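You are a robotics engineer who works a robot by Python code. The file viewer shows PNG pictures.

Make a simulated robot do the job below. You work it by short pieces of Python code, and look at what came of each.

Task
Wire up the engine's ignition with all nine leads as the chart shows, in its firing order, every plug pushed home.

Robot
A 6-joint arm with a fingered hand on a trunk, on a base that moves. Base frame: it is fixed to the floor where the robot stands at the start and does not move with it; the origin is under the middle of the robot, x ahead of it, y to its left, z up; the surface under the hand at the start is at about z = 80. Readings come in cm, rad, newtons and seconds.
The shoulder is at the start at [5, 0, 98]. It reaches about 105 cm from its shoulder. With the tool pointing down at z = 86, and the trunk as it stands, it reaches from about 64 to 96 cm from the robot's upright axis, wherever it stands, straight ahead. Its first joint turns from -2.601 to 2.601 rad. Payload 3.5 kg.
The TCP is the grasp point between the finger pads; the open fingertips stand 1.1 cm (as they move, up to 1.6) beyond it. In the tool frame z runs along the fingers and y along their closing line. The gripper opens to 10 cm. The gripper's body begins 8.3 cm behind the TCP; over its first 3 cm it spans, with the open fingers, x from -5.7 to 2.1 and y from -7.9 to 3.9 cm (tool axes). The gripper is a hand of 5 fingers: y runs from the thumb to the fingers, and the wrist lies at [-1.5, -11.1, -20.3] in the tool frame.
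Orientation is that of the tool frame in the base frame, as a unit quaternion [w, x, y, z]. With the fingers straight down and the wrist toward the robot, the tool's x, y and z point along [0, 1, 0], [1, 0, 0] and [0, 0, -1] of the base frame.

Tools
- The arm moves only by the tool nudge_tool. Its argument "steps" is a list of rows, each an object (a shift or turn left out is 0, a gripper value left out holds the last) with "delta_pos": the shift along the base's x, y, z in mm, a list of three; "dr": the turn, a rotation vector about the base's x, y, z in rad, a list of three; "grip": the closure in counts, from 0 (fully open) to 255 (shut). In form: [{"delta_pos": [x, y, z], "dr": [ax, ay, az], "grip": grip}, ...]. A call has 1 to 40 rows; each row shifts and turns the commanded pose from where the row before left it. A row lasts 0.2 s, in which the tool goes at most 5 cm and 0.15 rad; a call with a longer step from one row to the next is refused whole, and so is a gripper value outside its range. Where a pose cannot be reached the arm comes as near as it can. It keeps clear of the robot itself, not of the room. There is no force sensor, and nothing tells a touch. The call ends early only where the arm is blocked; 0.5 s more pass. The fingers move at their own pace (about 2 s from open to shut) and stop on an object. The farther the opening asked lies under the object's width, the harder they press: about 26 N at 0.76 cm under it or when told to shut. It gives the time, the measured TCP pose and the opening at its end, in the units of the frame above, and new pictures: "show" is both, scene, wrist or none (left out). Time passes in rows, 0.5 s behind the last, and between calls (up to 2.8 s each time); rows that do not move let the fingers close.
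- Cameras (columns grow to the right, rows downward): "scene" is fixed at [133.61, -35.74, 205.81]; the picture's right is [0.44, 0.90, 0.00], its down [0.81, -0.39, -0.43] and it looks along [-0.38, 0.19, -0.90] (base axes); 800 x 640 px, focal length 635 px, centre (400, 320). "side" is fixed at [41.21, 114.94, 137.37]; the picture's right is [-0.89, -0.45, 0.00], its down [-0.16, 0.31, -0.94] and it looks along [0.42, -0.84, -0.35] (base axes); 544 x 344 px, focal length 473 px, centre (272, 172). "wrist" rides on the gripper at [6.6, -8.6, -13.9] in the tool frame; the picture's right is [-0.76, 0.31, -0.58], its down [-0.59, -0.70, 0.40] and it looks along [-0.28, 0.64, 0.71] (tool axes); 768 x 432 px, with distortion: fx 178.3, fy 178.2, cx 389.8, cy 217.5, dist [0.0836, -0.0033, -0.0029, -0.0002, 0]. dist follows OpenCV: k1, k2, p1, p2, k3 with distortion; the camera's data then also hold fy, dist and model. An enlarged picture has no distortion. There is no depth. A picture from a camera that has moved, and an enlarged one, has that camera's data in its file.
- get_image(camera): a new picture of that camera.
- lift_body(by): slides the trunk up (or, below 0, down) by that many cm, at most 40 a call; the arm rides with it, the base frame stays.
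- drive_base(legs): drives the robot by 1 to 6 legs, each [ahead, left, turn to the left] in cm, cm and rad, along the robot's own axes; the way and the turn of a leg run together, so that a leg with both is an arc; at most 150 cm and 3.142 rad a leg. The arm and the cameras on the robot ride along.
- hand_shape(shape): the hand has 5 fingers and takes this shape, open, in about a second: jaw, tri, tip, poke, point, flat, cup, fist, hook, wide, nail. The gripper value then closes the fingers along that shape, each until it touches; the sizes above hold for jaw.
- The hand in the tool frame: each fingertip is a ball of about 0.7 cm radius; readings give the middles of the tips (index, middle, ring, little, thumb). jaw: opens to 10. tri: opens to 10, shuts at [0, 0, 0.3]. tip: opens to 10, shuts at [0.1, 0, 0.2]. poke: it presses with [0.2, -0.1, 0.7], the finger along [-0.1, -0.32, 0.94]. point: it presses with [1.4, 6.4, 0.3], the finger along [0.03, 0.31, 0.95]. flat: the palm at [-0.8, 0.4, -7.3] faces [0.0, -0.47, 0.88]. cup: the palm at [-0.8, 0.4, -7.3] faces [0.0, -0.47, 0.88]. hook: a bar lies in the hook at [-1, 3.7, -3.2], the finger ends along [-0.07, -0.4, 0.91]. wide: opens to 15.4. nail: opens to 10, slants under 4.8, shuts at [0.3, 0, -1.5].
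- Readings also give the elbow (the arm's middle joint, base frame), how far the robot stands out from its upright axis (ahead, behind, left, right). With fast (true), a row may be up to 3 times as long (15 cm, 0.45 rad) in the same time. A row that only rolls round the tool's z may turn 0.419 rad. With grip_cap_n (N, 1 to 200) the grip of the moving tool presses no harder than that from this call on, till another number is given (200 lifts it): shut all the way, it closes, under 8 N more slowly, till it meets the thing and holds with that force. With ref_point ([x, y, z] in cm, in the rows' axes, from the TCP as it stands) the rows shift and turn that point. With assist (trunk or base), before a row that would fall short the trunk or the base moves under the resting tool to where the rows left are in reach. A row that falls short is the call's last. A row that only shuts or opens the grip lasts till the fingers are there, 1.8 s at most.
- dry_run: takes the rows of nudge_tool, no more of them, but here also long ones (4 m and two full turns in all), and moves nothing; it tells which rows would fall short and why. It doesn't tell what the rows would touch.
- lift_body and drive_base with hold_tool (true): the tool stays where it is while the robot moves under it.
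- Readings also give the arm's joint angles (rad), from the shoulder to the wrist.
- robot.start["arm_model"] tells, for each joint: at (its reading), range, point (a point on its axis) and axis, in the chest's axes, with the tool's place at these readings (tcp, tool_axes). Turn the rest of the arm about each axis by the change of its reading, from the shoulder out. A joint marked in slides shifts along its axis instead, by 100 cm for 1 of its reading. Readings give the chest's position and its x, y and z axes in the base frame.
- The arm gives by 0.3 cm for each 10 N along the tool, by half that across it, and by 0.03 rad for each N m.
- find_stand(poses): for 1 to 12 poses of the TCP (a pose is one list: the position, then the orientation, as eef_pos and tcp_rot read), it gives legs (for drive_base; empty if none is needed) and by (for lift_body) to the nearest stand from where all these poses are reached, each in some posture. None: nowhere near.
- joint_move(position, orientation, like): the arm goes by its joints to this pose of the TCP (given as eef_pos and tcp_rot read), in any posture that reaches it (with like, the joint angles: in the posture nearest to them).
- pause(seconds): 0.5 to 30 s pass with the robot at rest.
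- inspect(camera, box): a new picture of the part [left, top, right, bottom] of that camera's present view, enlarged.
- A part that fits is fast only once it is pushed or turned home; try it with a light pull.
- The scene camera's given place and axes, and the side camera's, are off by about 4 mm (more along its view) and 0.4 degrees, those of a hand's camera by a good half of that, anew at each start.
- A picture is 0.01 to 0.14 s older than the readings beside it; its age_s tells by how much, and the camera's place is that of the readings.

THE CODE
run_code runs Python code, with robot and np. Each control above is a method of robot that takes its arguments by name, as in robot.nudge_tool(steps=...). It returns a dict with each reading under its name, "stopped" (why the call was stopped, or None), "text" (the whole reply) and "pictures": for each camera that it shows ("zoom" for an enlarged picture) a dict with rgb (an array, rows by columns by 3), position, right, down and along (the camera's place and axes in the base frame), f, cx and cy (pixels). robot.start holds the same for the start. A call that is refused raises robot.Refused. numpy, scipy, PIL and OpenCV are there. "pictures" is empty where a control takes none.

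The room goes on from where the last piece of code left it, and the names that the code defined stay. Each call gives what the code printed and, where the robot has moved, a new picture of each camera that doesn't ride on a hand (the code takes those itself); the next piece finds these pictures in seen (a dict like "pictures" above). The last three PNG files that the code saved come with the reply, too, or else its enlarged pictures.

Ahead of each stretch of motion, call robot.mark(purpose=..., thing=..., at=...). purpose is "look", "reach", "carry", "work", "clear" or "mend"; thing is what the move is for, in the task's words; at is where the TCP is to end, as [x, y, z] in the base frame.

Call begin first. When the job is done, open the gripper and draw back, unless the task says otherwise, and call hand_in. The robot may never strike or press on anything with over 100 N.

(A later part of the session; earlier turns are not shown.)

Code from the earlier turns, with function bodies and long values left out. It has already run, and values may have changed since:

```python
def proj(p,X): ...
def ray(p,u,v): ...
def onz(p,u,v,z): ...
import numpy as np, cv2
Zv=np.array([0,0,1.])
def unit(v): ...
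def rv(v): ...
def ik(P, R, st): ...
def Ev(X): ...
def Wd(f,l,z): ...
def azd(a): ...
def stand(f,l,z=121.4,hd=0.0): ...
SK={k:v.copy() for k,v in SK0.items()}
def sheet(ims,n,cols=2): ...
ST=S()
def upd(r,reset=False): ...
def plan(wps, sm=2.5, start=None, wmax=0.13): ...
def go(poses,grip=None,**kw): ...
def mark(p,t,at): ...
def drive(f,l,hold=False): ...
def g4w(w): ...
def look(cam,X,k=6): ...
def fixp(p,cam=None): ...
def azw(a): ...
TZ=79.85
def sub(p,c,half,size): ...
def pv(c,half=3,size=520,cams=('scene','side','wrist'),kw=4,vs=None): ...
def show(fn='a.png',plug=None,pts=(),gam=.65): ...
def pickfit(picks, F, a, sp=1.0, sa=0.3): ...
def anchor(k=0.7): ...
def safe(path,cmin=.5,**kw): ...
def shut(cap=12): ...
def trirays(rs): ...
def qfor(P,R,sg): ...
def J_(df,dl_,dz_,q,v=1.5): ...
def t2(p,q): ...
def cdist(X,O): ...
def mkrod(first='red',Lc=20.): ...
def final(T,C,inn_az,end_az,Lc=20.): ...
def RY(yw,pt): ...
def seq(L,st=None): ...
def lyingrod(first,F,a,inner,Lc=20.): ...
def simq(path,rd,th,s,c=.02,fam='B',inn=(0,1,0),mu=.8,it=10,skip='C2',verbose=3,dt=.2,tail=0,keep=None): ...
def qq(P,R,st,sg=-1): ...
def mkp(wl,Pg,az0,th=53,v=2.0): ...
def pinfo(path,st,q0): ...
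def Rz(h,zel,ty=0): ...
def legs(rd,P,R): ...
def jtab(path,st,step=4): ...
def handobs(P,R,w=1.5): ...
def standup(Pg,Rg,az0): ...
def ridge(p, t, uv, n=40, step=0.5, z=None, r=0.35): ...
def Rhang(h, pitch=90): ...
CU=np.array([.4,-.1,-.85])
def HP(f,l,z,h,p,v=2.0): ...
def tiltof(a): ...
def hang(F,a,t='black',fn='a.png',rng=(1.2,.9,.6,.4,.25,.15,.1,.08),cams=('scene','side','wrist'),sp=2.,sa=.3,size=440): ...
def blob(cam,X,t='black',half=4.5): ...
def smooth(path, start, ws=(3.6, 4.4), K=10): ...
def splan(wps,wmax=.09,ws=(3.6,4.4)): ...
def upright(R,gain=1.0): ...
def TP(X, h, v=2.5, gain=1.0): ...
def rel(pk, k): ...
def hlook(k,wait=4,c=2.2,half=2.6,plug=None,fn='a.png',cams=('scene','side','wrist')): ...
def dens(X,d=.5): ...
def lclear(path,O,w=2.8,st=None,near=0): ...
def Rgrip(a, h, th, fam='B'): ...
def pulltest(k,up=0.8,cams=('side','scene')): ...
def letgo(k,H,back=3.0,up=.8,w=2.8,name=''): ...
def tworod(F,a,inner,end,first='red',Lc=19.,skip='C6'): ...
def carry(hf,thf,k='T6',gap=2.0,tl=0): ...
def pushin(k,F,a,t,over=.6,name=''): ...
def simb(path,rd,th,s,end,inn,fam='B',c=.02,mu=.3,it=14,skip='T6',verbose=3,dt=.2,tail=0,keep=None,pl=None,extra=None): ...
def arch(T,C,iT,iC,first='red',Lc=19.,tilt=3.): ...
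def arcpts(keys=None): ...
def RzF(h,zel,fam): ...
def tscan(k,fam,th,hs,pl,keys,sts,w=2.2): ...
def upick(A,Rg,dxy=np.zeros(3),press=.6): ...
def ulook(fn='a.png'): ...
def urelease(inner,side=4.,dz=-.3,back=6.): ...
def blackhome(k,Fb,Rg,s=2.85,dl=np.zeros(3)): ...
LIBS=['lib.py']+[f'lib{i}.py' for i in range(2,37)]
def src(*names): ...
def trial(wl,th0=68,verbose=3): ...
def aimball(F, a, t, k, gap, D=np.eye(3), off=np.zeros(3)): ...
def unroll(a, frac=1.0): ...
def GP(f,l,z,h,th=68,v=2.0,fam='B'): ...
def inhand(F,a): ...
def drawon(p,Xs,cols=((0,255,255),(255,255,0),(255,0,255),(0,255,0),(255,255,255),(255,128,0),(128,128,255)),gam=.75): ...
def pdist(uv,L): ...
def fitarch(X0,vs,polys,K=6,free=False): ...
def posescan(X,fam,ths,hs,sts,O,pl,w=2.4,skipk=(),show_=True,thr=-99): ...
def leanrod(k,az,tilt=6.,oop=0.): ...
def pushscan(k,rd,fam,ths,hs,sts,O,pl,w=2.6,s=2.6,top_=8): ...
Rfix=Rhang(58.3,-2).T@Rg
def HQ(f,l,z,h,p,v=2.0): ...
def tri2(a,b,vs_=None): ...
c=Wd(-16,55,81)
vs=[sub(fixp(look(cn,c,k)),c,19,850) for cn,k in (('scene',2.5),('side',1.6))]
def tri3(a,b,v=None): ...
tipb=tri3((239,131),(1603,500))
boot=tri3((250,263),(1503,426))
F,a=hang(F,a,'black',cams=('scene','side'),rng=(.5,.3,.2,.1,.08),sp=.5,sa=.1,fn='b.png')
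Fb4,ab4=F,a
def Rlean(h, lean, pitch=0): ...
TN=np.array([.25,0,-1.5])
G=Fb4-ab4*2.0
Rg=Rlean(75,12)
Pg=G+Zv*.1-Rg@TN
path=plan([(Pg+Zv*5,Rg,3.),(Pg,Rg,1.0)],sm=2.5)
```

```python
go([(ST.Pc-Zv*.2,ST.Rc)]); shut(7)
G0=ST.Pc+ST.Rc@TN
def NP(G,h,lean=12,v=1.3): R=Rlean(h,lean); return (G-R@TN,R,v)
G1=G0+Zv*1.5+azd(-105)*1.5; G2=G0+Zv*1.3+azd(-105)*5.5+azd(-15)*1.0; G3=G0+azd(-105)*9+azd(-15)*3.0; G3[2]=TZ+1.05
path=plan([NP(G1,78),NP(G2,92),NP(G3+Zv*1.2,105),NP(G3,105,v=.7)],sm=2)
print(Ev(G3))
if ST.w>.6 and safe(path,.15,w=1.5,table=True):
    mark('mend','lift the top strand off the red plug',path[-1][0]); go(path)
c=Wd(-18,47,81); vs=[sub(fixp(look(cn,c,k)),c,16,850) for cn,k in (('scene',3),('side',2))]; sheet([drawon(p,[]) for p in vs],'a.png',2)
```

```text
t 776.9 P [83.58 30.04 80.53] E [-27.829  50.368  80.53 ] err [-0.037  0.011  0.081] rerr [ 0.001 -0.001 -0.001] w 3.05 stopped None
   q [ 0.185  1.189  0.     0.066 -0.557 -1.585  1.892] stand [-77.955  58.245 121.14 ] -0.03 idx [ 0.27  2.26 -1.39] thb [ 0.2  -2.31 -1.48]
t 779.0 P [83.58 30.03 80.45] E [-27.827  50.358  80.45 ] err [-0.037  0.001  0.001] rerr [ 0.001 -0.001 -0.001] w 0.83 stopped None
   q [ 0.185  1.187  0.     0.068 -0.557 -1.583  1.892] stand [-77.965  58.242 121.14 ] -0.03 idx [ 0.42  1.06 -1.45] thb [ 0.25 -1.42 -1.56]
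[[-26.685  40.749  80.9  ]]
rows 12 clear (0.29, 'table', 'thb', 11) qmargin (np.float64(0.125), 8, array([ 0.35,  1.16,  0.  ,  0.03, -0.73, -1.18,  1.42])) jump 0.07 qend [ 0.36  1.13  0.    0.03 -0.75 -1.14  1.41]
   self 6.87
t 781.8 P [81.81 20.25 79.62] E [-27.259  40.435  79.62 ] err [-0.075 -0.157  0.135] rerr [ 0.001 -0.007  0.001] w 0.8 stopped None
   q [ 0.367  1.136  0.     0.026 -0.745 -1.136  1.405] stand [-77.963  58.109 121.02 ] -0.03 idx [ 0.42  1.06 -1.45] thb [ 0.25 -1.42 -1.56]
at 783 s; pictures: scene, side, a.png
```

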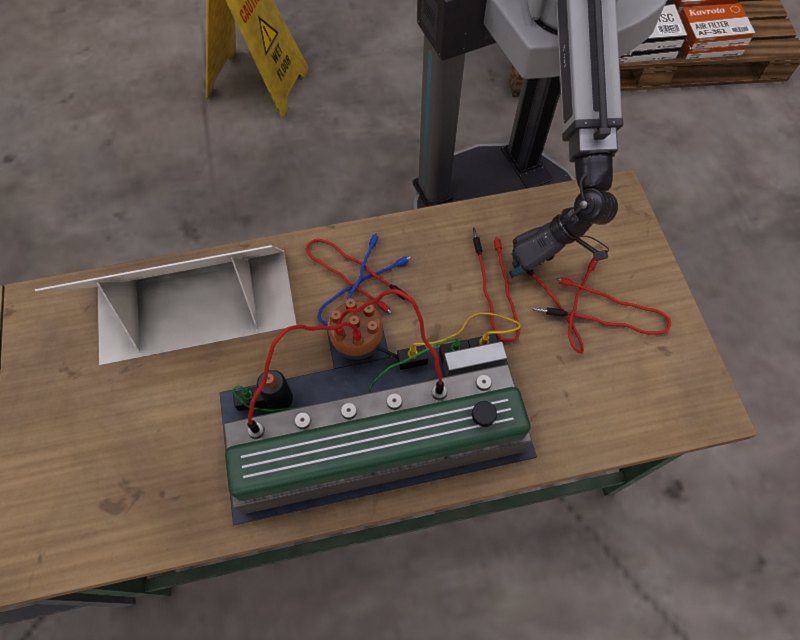

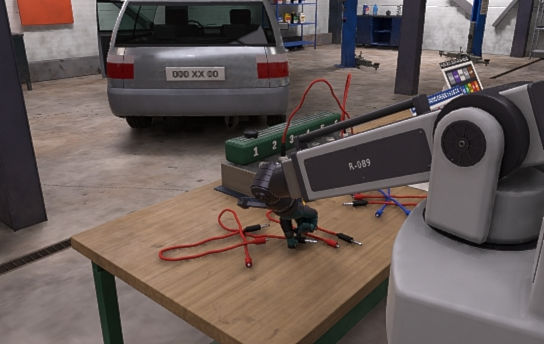

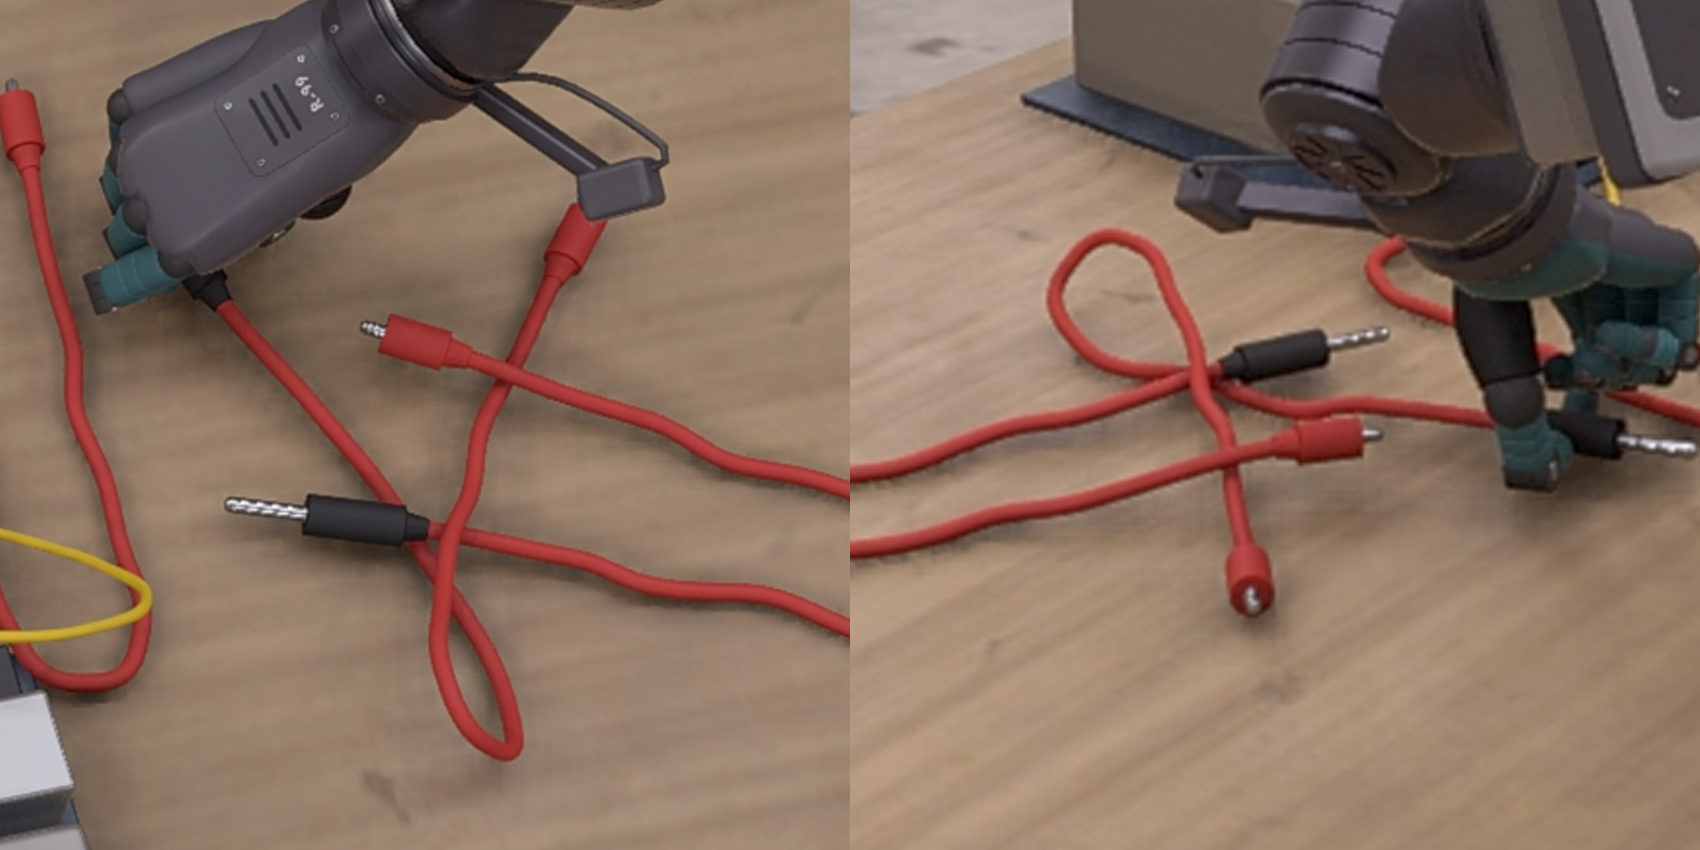

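```python
P1=ST.Pc+Zv*7+azd(40)*2; mark('clear','black plug of the tangled lead',P1)
go([(ST.Pc,ST.Rc)]*3+plan([(ST.Pc+Zv*3,None,1.2),(P1,None,2.)],sm=1.5),grip=g4w(2.6))
c=Wd(-16,52,81); vs=[sub(fixp(look(cn,c,k)),c,17,850) for cn,k in (('scene',2.8),('side',1.8))]; sheet([drawon(p,[]) for p in vs],'a.png',2)
c=Wd(-6,66,81); vz=[sub(fixp(look(cn,c,k)),c,6,700) for cn,k in (('scene',6),('side',5))]; sheet([drawon(p,[]) for p in vz],'b.png',2)
```

```text
t 786.0 P [83.44 21.3  86.48] E [-25.92   41.838  86.48 ] err [-0.235  0.002 -0.005] rerr [ 0.001 -0.007  0.001] w 2.64 stopped None
   q [ 0.332  1.274  0.     0.014 -0.705 -1.262  1.333] stand [-77.963  58.109 121.02 ] -0.03 idx [ 0.16  2.03 -1.37] thb [ 0.21 -2.16 -1.49]
at 786 s; pictures: scene, side, a.png, b.png
```

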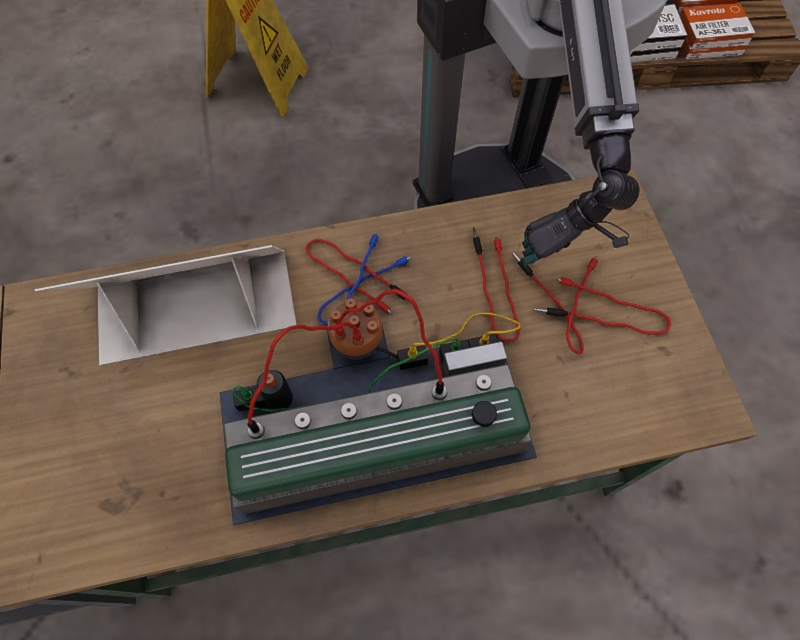

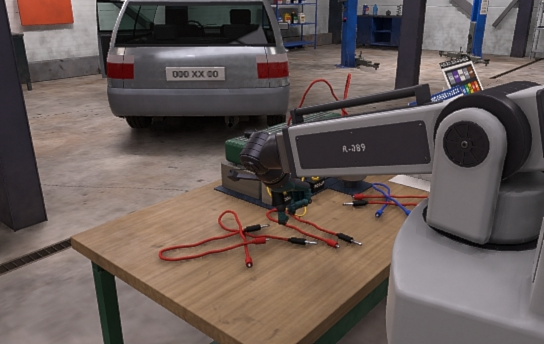

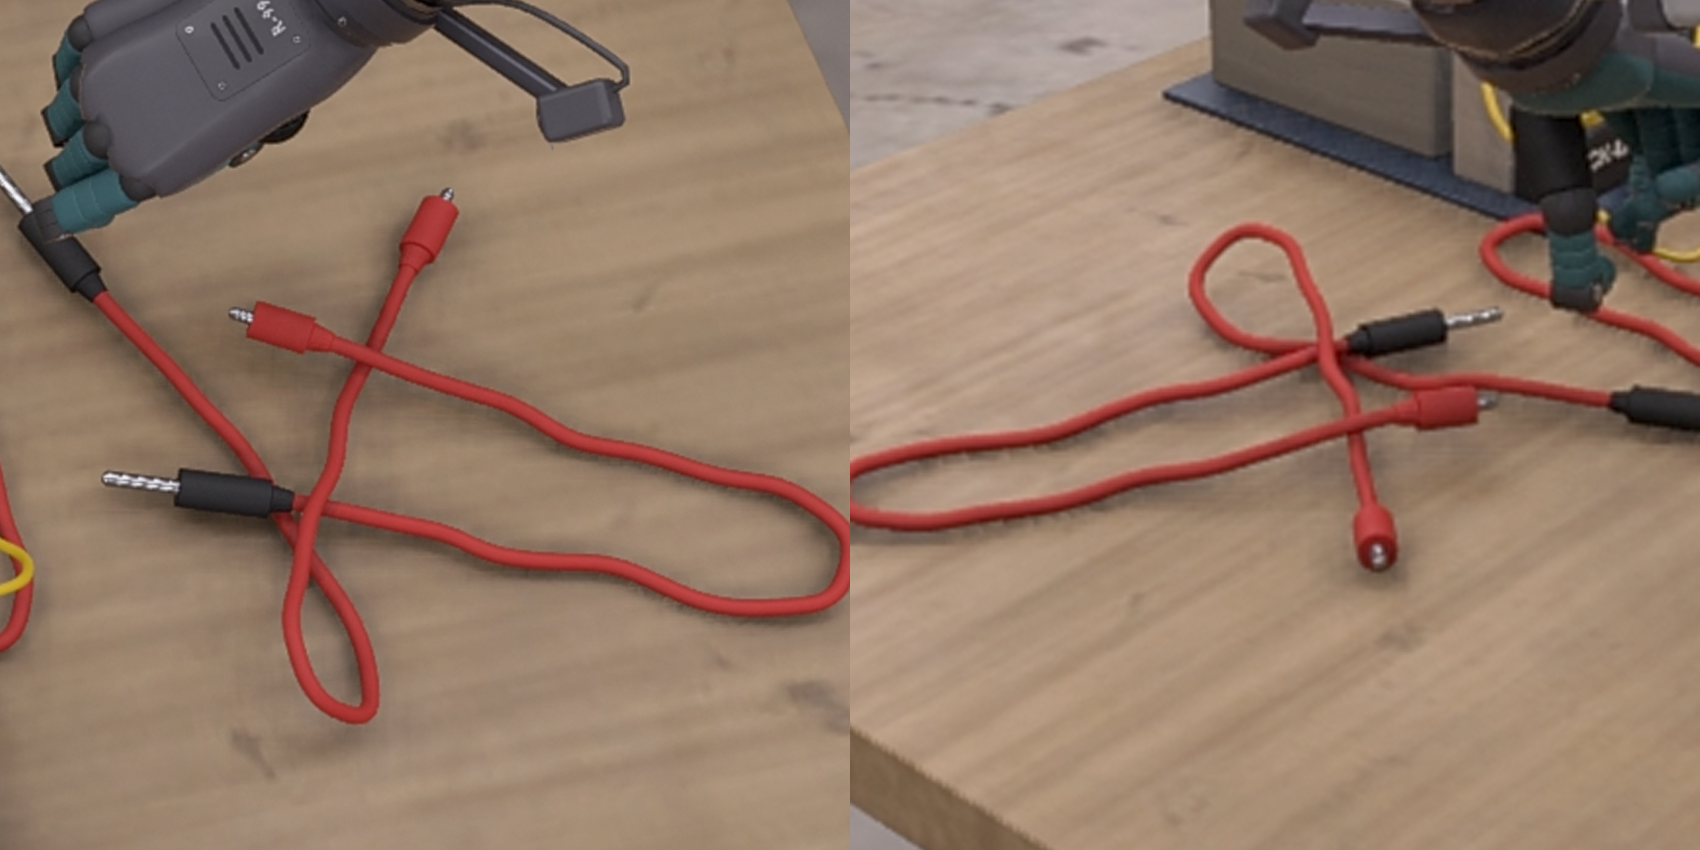

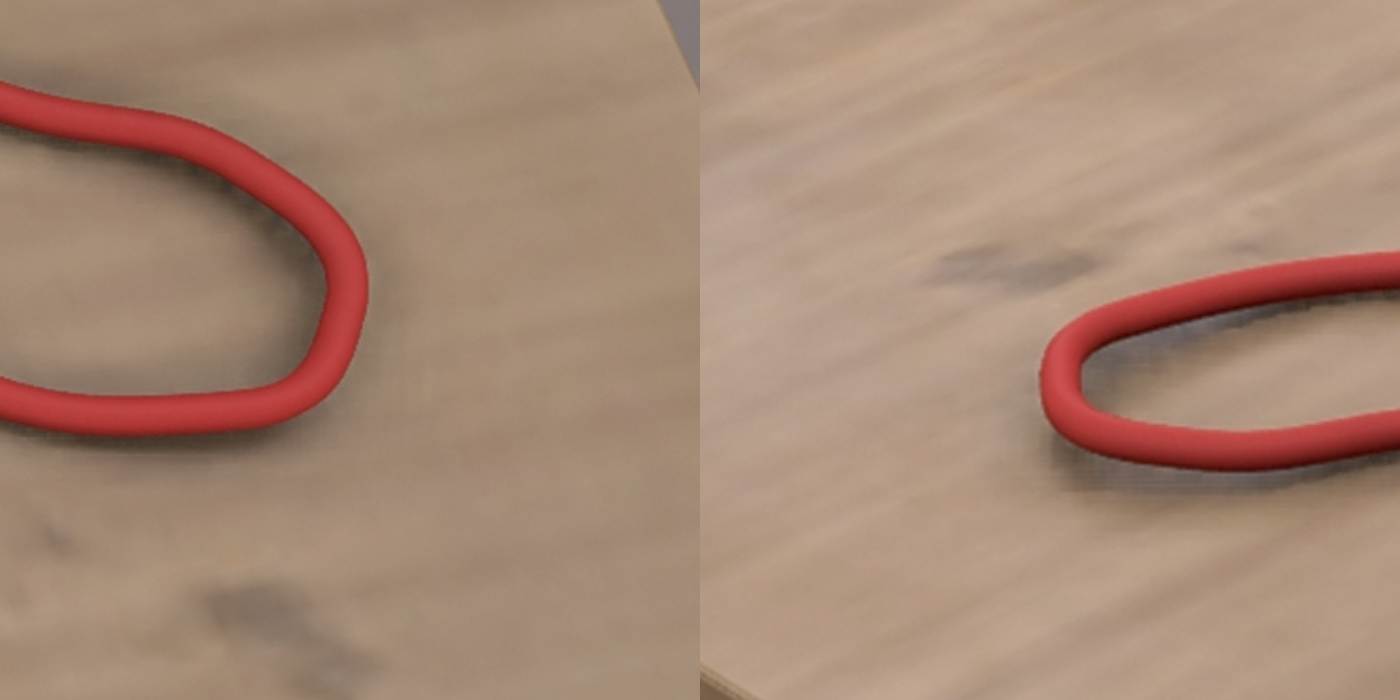

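```python
code='''
def Rlean(h,lean,pitch=0):
    # tool z leans toward azimuth h+90 by 'lean' degrees
    R=rv(azd(h)*np.radians(lean))@Rhang(h,pitch)
    return R if (R[:,2]@azd(h+90))*lean>=0 else rv(azd(h)*np.radians(-lean))@Rhang(h,pitch)
TN=np.array([.25,0,-1.5])
def HQ(f,l,z,h,p,v=2.0):
    R=Rhang(h,p)@Rfix; return (Wd(f,l,z)-R@CU,R,v)
def tri3(a,b,v=None):
    v=v or vs; Y,e=trirays([ray(v[0],*a),ray(v[1],b[0]-v[0]['rgb'].shape[1],b[1])]); return Y
def two(c,half,ks=(3,2),size=850,fn='a.png',Xs=()):
    v=[sub(fixp(look(cn,c,k)),c,half,size) for cn,k in zip(('scene','side'),ks)]; sheet([drawon(p,Xs) for p in v],fn,2); return v
def heights(v,U,poly,zr=(80.1,82.5)):
    L=np.array(poly,float)-[v[0]['rgb'].shape[1],0]; out=[]
    for u,w in proj(v[0],U):
        X=np.array([onz(v[0],u,w,z) for z in np.arange(*zr,.02)]); out.append(X[pdist(proj(v[1],X),L).argmin()])
    return np.array(out)
'''
open('lib40.py','w').write(code); exec(code); LIBS.append('lib40.py')
U=ridge(vz[0],'red',[(150,131),(190,142)],n=18,step=.5)
U3=heights(vz,U,[(1400,435),(1320,446),(1240,451),(1160,446),(1100,433),(1068,413),(1060,380),(1072,345),(1110,321),(1180,301),(1280,281),(1400,270)],(80.1,81.2))
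mid=(onz(vs[0],178,486,81.3)+onz(vs[0],252,317,81.5))/2
T=np.gradient(U3,axis=0)
for j in range(18): print(j,Ev(U3[j])[0].round(2),'tan',round(azw(T[j])+13.7),'d',round(np.linalg.norm((U3[j]-mid)[:2]),2),'az',round(azw(U3[j]-mid)+13.7,1))
```

```text
0 [-10.9   64.56  80.34] tan 59 d 21.98 az 69.5
1 [-10.66  64.96  80.4 ] tan 56 d 22.44 az 69.2
2 [-10.37  65.34  80.42] tan 48 d 22.89 az 68.9
3 [-10.03  65.67  80.46] tan 41 d 23.32 az 68.4
4 [-9.67 65.96 80.48] tan 38 d 23.73 az 67.9
5 [-9.28 66.24 80.5 ] tan 33 d 24.13 az 67.3
6 [-8.87 66.47 80.56] tan 27 d 24.51 az 66.6
7 [-8.43 66.67 80.58] tan 16 d 24.87 az 65.8
8 [-7.92 66.74 80.62] tan 1 d 25.15 az 64.8
9 [-7.39 66.68 80.58] tan -17 d 25.32 az 63.7
10 [-6.87 66.4  80.6 ] tan -34 d 25.32 az 62.4
11 [-6.34 65.96 80.8 ] tan -39 d 25.18 az 60.8
12 [-5.98 65.69 80.6 ] tan -48 d 25.13 az 59.8
13 [-5.63 65.17 80.66] tan -64 d 24.86 az 58.5
14 [-5.47 64.66 80.62] tan -80 d 24.51 az 57.6
15 [-5.45 64.14 80.6 ] tan -92 d 24.09 az 56.9
16 [-5.52 63.67 80.56] tan -98 d 23.65 az 56.4
17 [-5.6  63.18 80.54] tan -99 d 23.21 az 55.9
at 786 s; pictures: none, as the robot has not moved
```

```python
A=(U3[9]+U3[10])/2; hU=64.
Rg=Rhang(hU,-2); Rfix=np.eye(3); Pg=A+Zv*.2-Rg@TN
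path=plan([(Wd(-14,58,87),Rlean(78,5),3.),(Pg+Zv*4,Rg,2.5),(Pg,Rg,.9)],sm=2.2)
if safe(path,.1,w=2,table=True):
    mark('reach','bend of a red lead',Pg); go(path,grip=g4w(1.9)); anchor()
    pv(A+Zv*.3,2.8,size=560,kw=4); show('a.png',None,pts=[A,ST.P+ST.R@ST.tips[0],ST.P+ST.R@ST.tips[4]])
```

```text
rows 18 clear (0.09, 'table', 'thb', 17) qmargin (np.float64(0.101), 0, array([ 0.32,  1.28,  0.  ,  0.02, -0.7 , -1.29,  1.35])) jump 0.09 qend [-0.06  1.28  0.    0.27 -0.5  -1.74  2.32]
   self 6.37
at 786 s; pictures: none, as the robot has not moved
```

```python
if safe(path,.0,w=2,table=True):
    mark('reach','bend of a red lead',Pg); go(path,grip=g4w(1.9)); anchor()
    pv(A+Zv*.3,2.8,size=560,kw=4); show('a.png',None,pts=[A,ST.P+ST.R@ST.tips[0],ST.P+ST.R@ST.tips[4]])
```

```text
rows 18 clear (0.09, 'table', 'thb', 17) qmargin (np.float64(0.101), 0, array([ 0.32,  1.28,  0.  ,  0.02, -0.7 , -1.29,  1.35])) jump 0.09 qend [-0.06  1.28  0.    0.27 -0.5  -1.74  2.32]
   self 6.37
t 789.9 P [107.29  41.21  79.22] E [-7.392 66.777 79.22 ] err [ 0.026  0.171 -0.071] rerr [0.002 0.004 0.005] w 1.84 stopped None
   q [-0.059  1.276  0.     0.271 -0.503 -1.742  2.318] stand [-77.926  58.169 121.03 ] -0.03 idx [ 0.32  1.75 -1.4 ] thb [ 0.16 -1.67 -1.52]
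anchor: cam-tcp [ 0.034 -0.172  0.03 ] Pc [107.294  41.099  79.252]
at 790 s; pictures: scene, side, a.png
```

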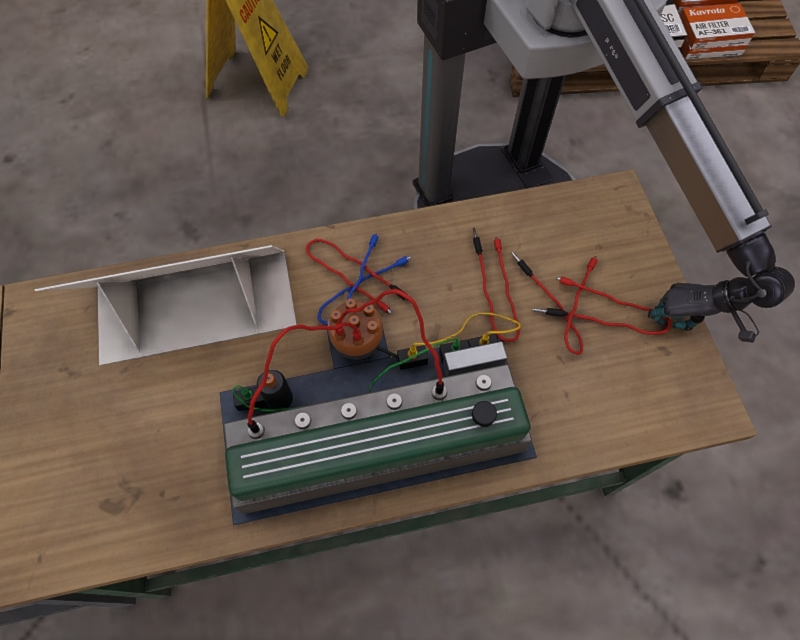

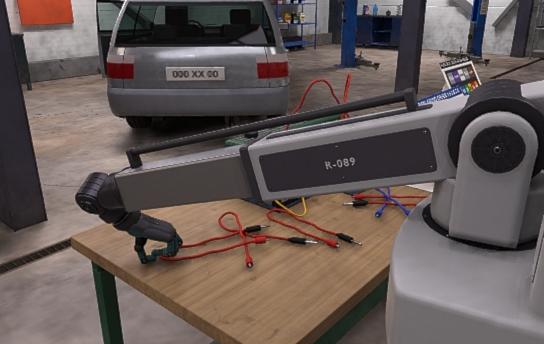

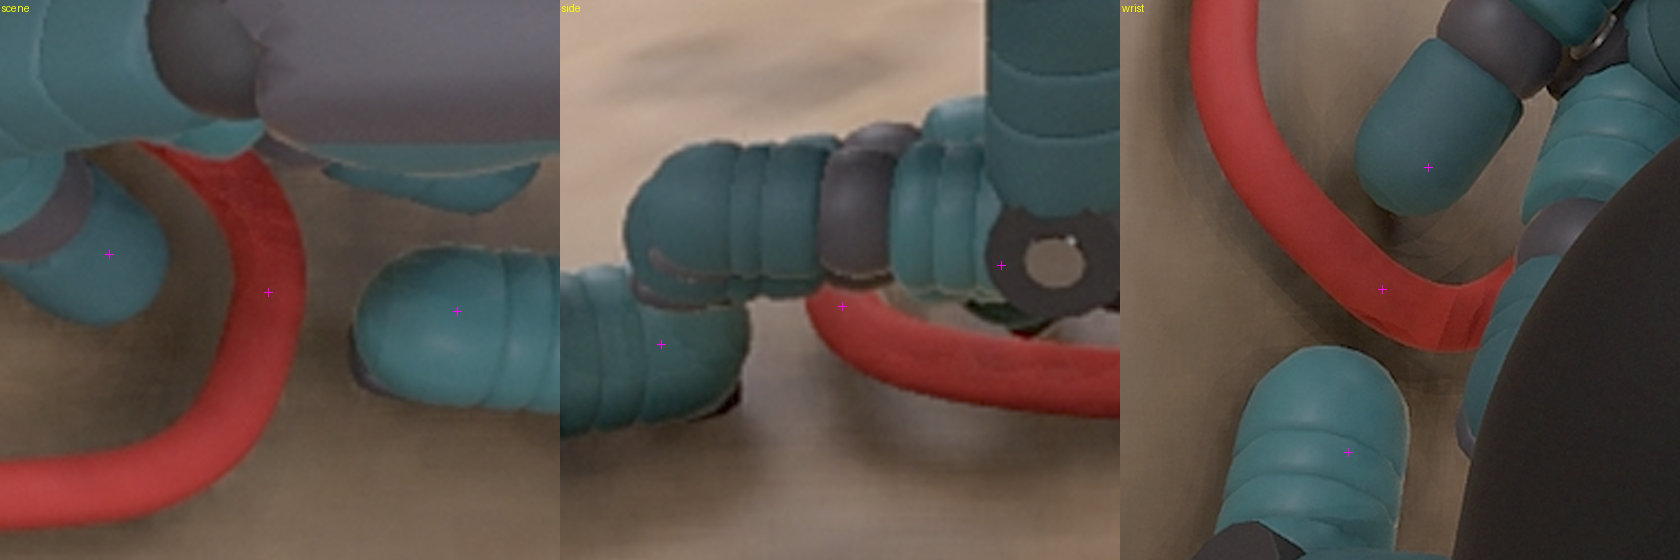

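```python
shut(6)
path=splan([HQ(-7.4,66.1,84,64,6,.9),HQ(-8.3,64.5,91,64,30,1.5),HQ(-10.5,60,100,64,56,1.7),HQ(-12.5,55.5,107,64,76,1.5),HQ(-12.5,55.5,112,64,86,1.2),HQ(-10,58.5,116,62,90,1.2)])
if ST.w>.08 and safe(path,0,w=.5,table=True):
    mark('carry','red lead by its bend',path[-1][0]); go(path); upd(robot.pause(seconds=1))
vs=two(Wd(-13,52,95),25,(2,1.3))
```

```text
t 791.0 P [107.14  41.35  79.39] E [-7.571 66.878 79.39 ] err [-0.154  0.251  0.138] rerr [0.001 0.    0.002] w 0.34 stopped None
   q [-0.059  1.276  0.     0.271 -0.503 -1.742  2.318] stand [-77.874  58.336 120.99 ] -0.03 idx [ 0.42  0.9  -1.53] thb [ 0.18 -1.04 -1.46]
rows 39 clear (0.09, 'table', 'thb', 0) qmargin (np.float64(0.268), 0, array([-0.06,  1.28,  0.  ,  0.27, -0.5 , -1.74,  2.32])) jump 0.07 qend [ 0.52  1.68  0.    0.07  0.91 -1.5   1.76]
   self 6.4
t 799.7 P [103.02  34.7  115.97] E [-10.02   59.448 115.97 ] err [-0.061  0.025  0.07 ] rerr [-0.004 -0.003  0.   ] w 0.23 stopped None
   q [ 0.52   1.681  0.     0.072  0.908 -1.497  1.761] stand [-77.936  58.167 120.97 ] -0.03 idx [ 0.41  0.69 -1.45] thb [ 0.19 -0.98 -1.56]
at 802 s; pictures: scene, side, a.png
```

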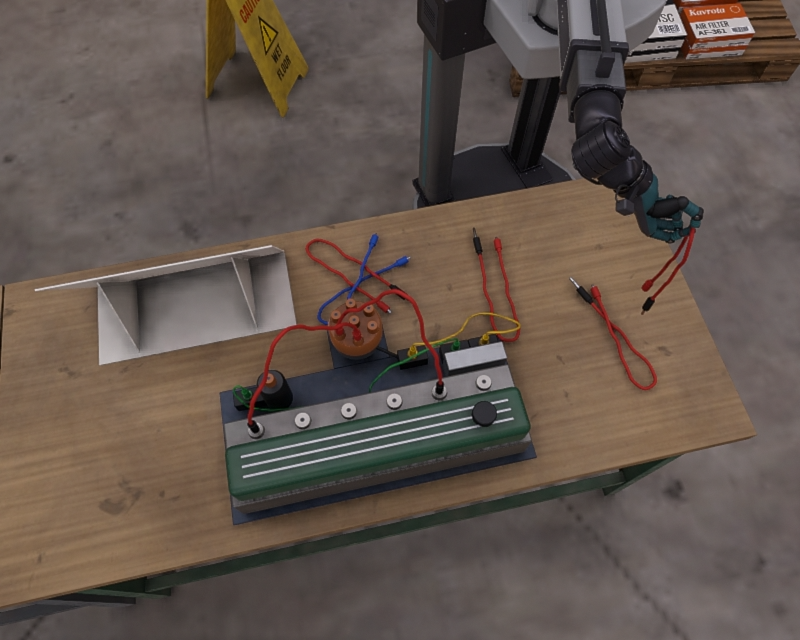

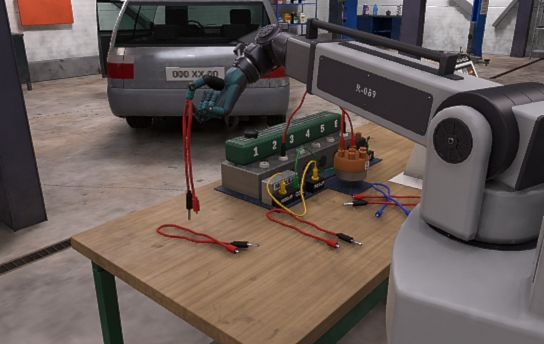

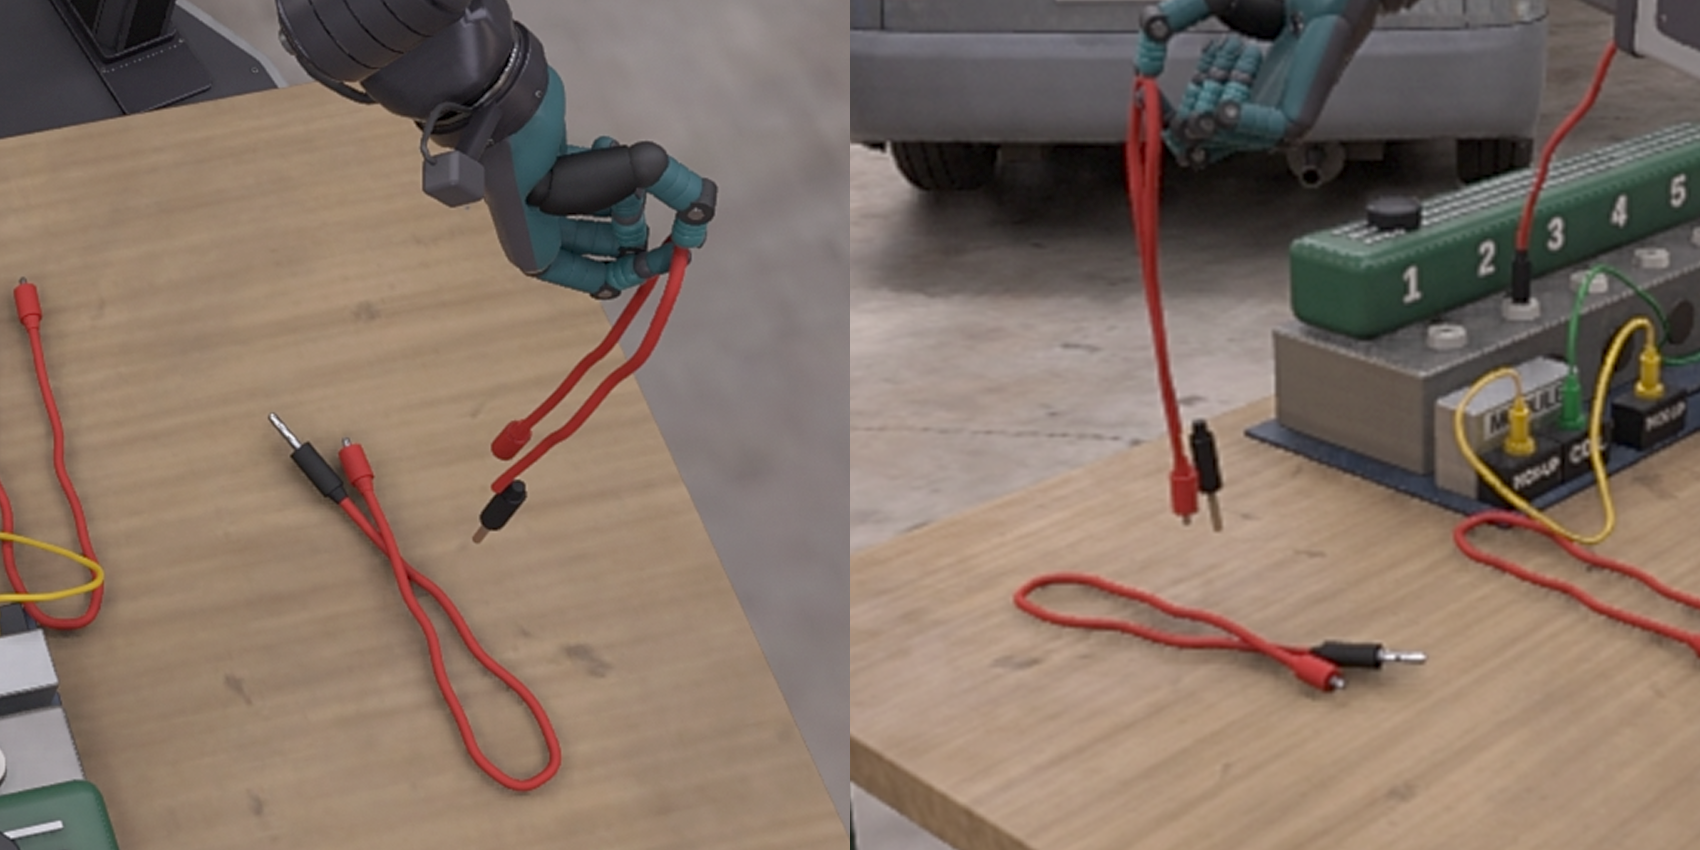

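```python
upd(robot.pause(seconds=4))
c=ST.P+ST.R@CU-Zv*25
pv(c,6,size=620,kw=4); show('a.png',None)
src('upright')
```

```text
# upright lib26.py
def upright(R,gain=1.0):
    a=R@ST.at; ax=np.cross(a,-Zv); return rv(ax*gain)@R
at 810 s; pictures: scene, side, a.png
```

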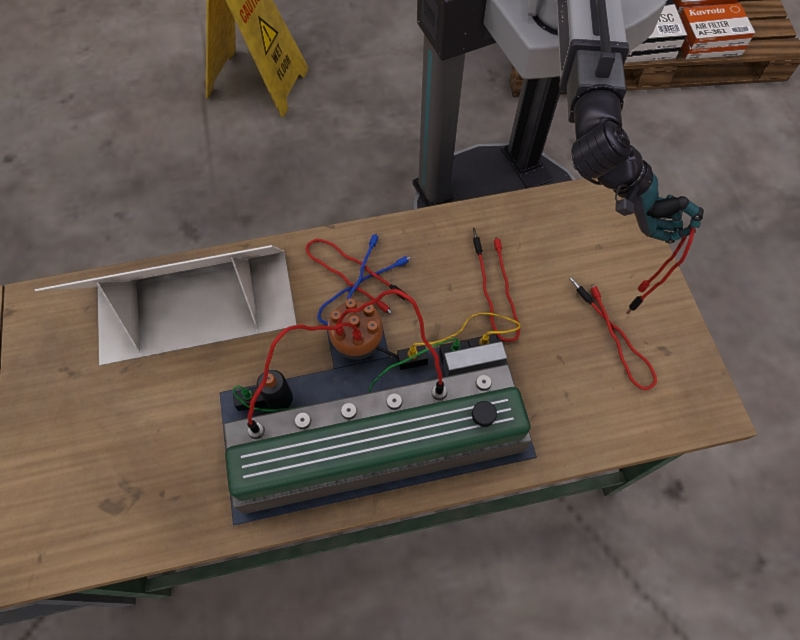

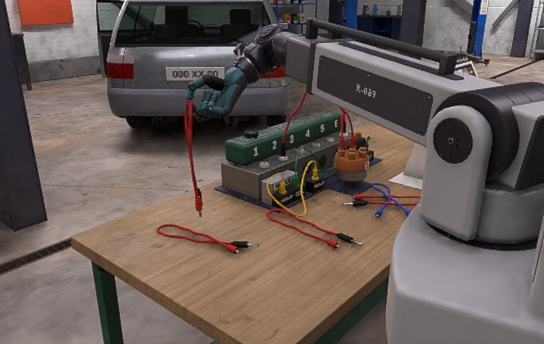

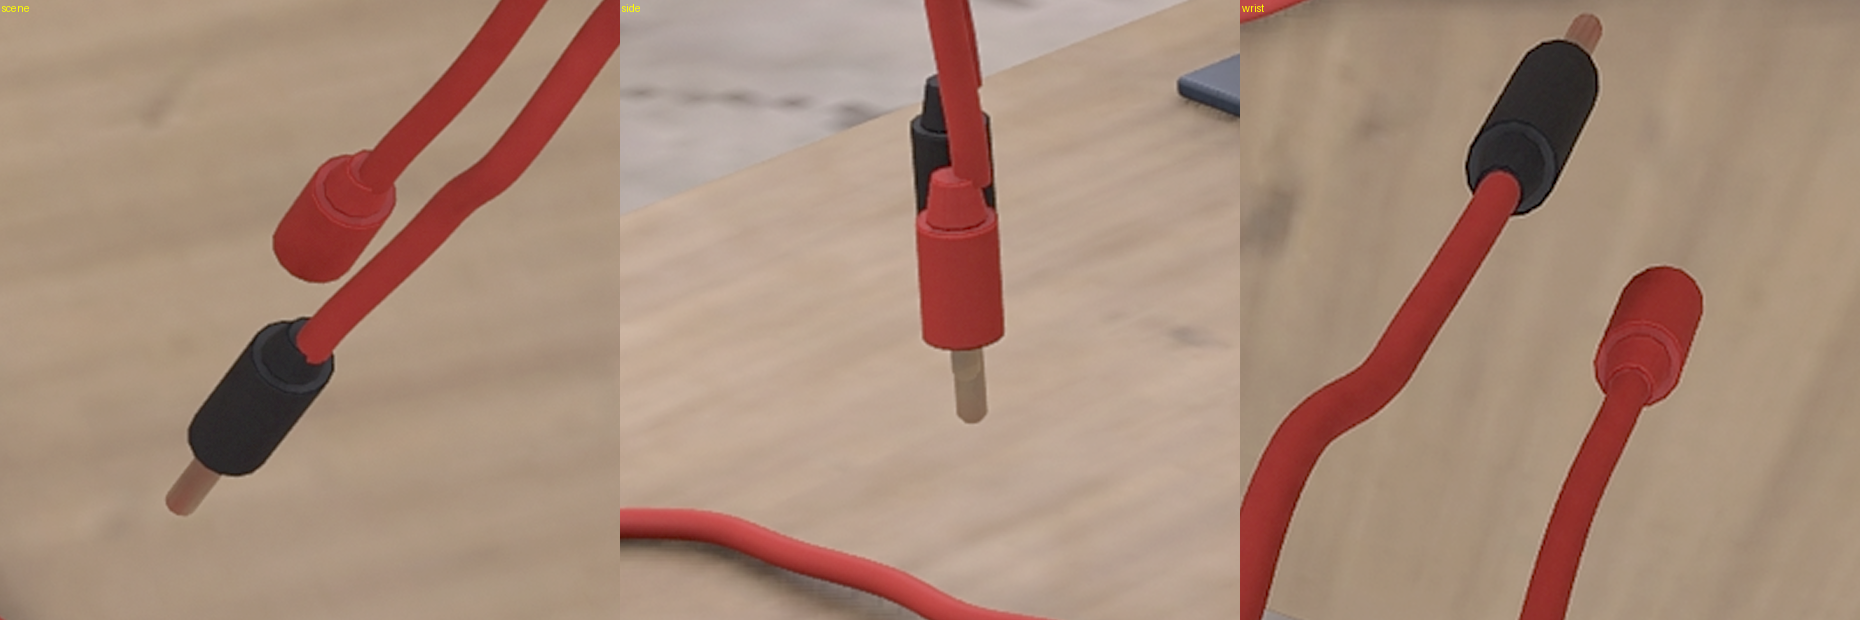

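```python
F,a=pickfit([(2.7,181,499),(-3.6,293,360),(2.7,972,407),(-3.6,950,124),(2.7,1586,30),(-3.6,1512,168)],c-Zv*1,-Zv)
Fr,ar=pickfit([(-2.45,355,188),(0,313,245),(0,963,335),(-2.45,957,220),(-2.45,1637,365),(0,1665,300)],c-Zv*1,-Zv)
print(Ev(F),tiltof(a),'red az',azw(Fr-F)+13.7,np.linalg.norm((Fr-F)[:2]),Fr[2]-F[2],tiltof(ar))
ST.Ft=ST.Rc.T@(F-ST.Pc); ST.at=ST.Rc.T@a; ST.t='black'; print(ST.Ft,ST.at)
Oall=arcpts()
st=stand(-78,10,ST.st[3],ST.st[2])
for h in (-10,-5,0,10):
    P,R,_=TP(SK['C5']-Zv*1.1,h,gain=0); print(h,Ev(P).round(1),ik(P,R,st)[0].round(2),lclear([(P,R)],Oall,.5,st))
```

```text
resid [0.66, 0.5, 0.38, 0.24, 1.0, 0.76]
resid [0.47, 0.58, 0.34, 0.24, 0.7, 0.89]
[[-8.353 55.865 90.013]] [-0.7 -1.8] red az 140.2382283237247 4.246834627045488 0.8868001217833523 [-1.  -1.2]
[ 3.091 25.887 -2.404] [ 0.004  0.999 -0.033]
-10 [[  3.  -10.6 117.7]] [ 0.49  1.7   0.    0.11  0.13 -0.78  2.98] (1.1, 'plm', 0, [-7.0, -11.8, 113.5])
-5 [[  2.8 -10.3 117.7]] [ 0.52  1.7   0.    0.11  0.25 -0.81  2.83] (0.7, 'plm', 0, [-7.0, -11.8, 113.5])
0 [[  2.5 -10.1 117.7]] [ 0.55  1.7   0.    0.11  0.37 -0.84  2.68] (0.4, 'plm', 0, [-7.0, -11.8, 113.5])
10 [[  1.9  -9.7 117.7]] [ 0.6   1.7   0.    0.12  0.56 -0.94  2.42] (-0.0, 'plm', 0, [-6.8, -12.3, 113.4])
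at 810 s; pictures: none, as the robot has not moved
```

```python
ST.Ft=np.array([2.8,25.9,-1.6]); ST.at=unit([0,1,-.02])
path=splan([TP(Wd(-2,50,98),35,2.2,0),TP(Wd(6,42,101.5),8,2.0,0)])
if safe(path,1,w=.5,table=True):
    mark('carry','black plug of lead 5 to cylinder 5',TP(SK['C5'],-5,1,0)[0]); go(path)
    drive(-78.5,12)
vs=two(Wd(2,-5,105),25,(2,2))
```

```text
rows 22 clear (31.09, 'table', 'idx', 0) qmargin (np.float64(0.298), 21, array([ 0.46,  1.89,  0.  ,  0.17,  0.36, -1.03,  2.7 ])) jump 0.07 qend [ 0.46  1.89  0.    0.17  0.36 -1.03  2.7 ]
   self 6.33
t 816.0 P [116.43  16.65 130.48] E [  7.242  45.038 130.48 ] err [-0.003  0.036  0.081] rerr [ 0.     0.    -0.004] w 0.23 stopped None
   q [ 0.459  1.892  0.     0.171  0.36  -1.033  2.71 ] stand [-77.902  58.154 120.97 ] -0.03 idx [ 0.41  0.69 -1.45] thb [ 0.19 -0.98 -1.56]
t 819.1 P [104.9  -29.62 130.55] E [  6.862  -2.645 130.55 ] err [0. 0. 0.] rerr [0. 0. 0.] w 0.23 stopped None
   q [ 0.459  1.892  0.     0.171  0.36  -1.035  2.709] stand [-78.157  10.46  121.04 ] -0.03 idx [ 0.41  0.69 -1.45] thb [ 0.19 -0.98 -1.56]
at 820 s; pictures: scene, side, a.png
```

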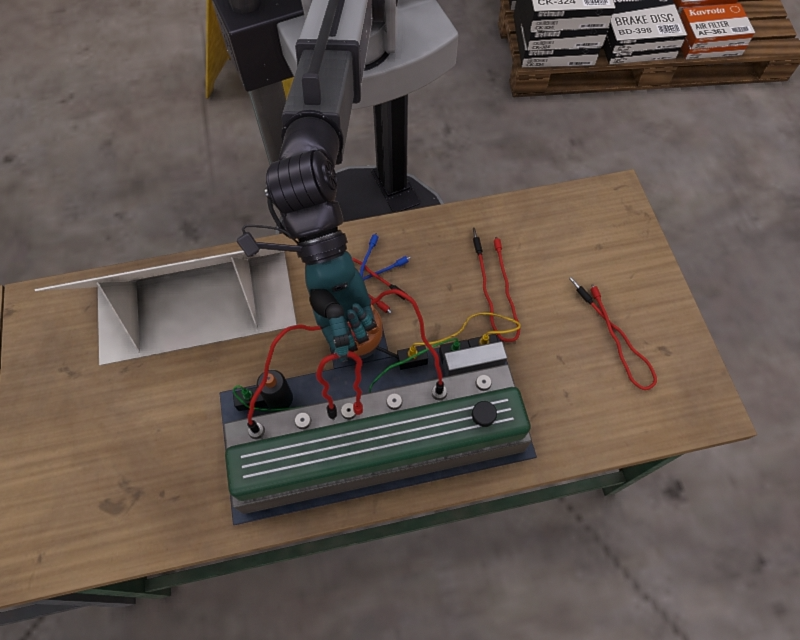

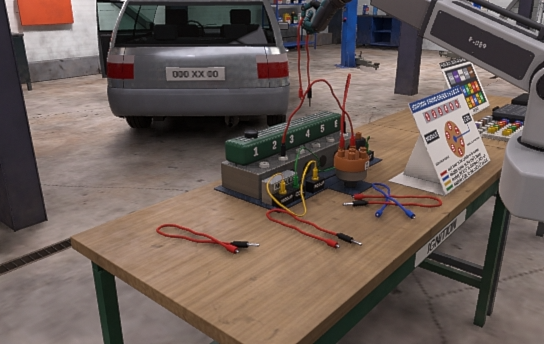

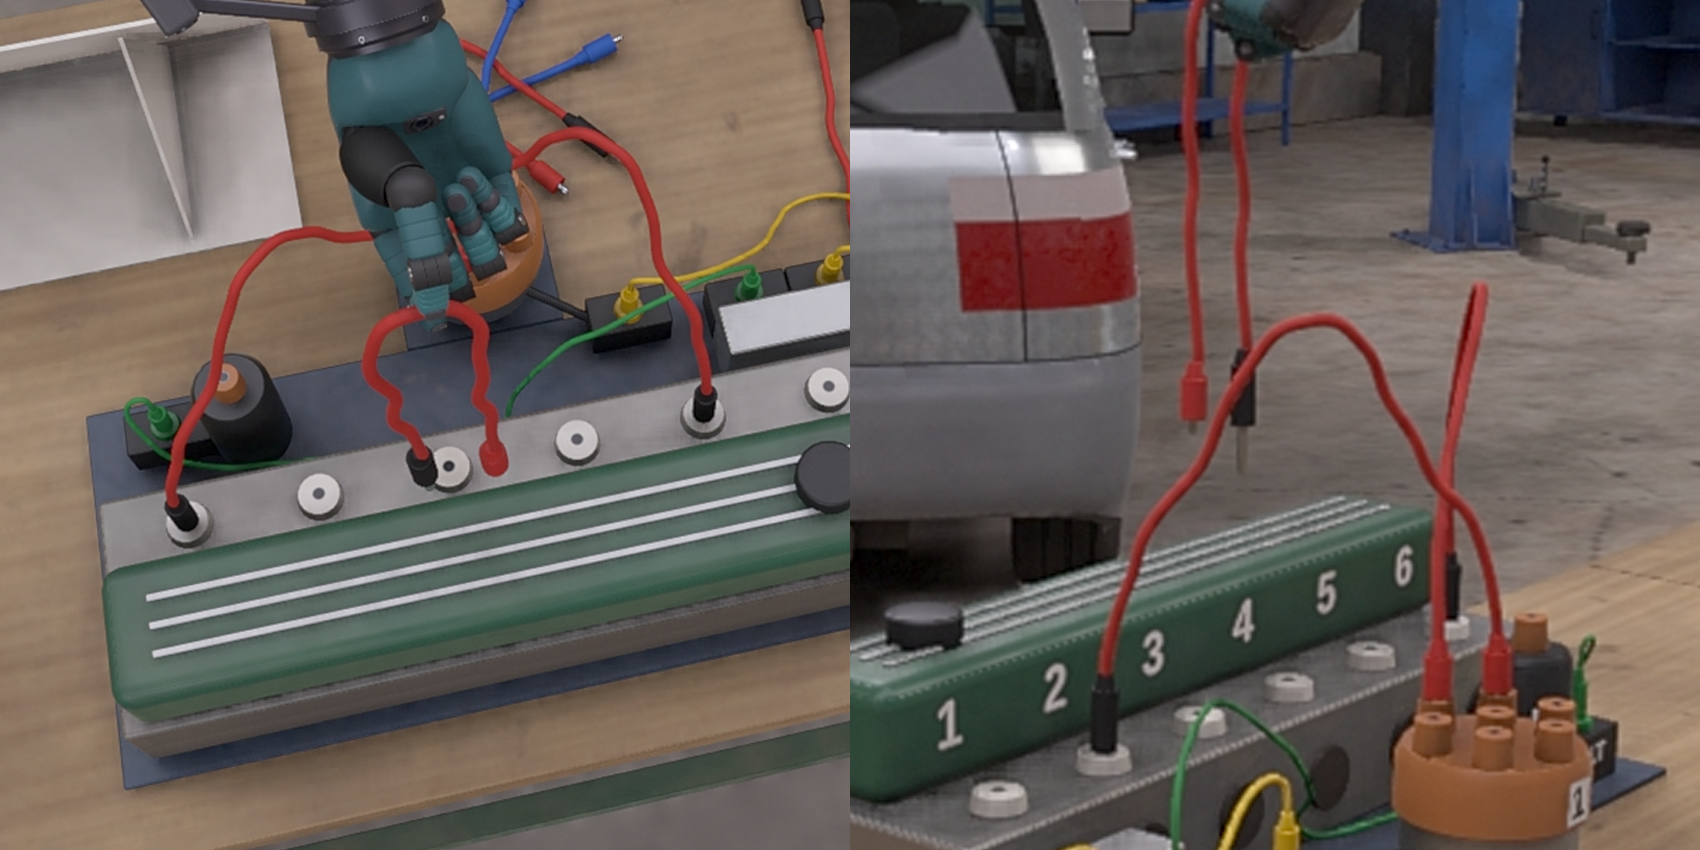

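```python
hH=-2
path=splan([TP(Wd(0,-12.5,100),hH,1.5,0),TP(Wd(-.2,-13.2,92.2),hH,1.2,0)])
print(lclear(path,Oall,.5))
if safe(path,1,w=.5,table=True):
    go(path); anchor(); hlook('C5',6,c=3.6,half=3.6)
```

```text
(3.2, 'plm', 20, [-7.0, -11.8, 113.5])
rows 21 clear (19.01, 'chart', 'boom', 19) qmargin (np.float64(0.215), 10, array([ 0.54,  1.87,  0.  ,  0.13,  0.29, -0.98,  2.79])) jump 0.02 qend [ 0.55  1.76  0.    0.11  0.32 -0.89  2.74]
   self 6.21
t 827.7 P [ 98.31 -35.94 120.98] E [  1.934 -10.332 120.98 ] err [ 0.397  0.036 -0.119] rerr [-0.005 -0.003  0.004] w 0.23 stopped None
   q [ 0.555  1.758  0.     0.113  0.328 -0.881  2.731] stand [-78.307  10.743 121.13 ] -0.03 idx [ 0.41  0.69 -1.45] thb [ 0.19 -0.98 -1.56]
anchor: cam-tcp [-0.308 -0.085  0.033] Pc [ 98.083 -35.98  121.028]
at 834 s; pictures: scene, side, a.png
```

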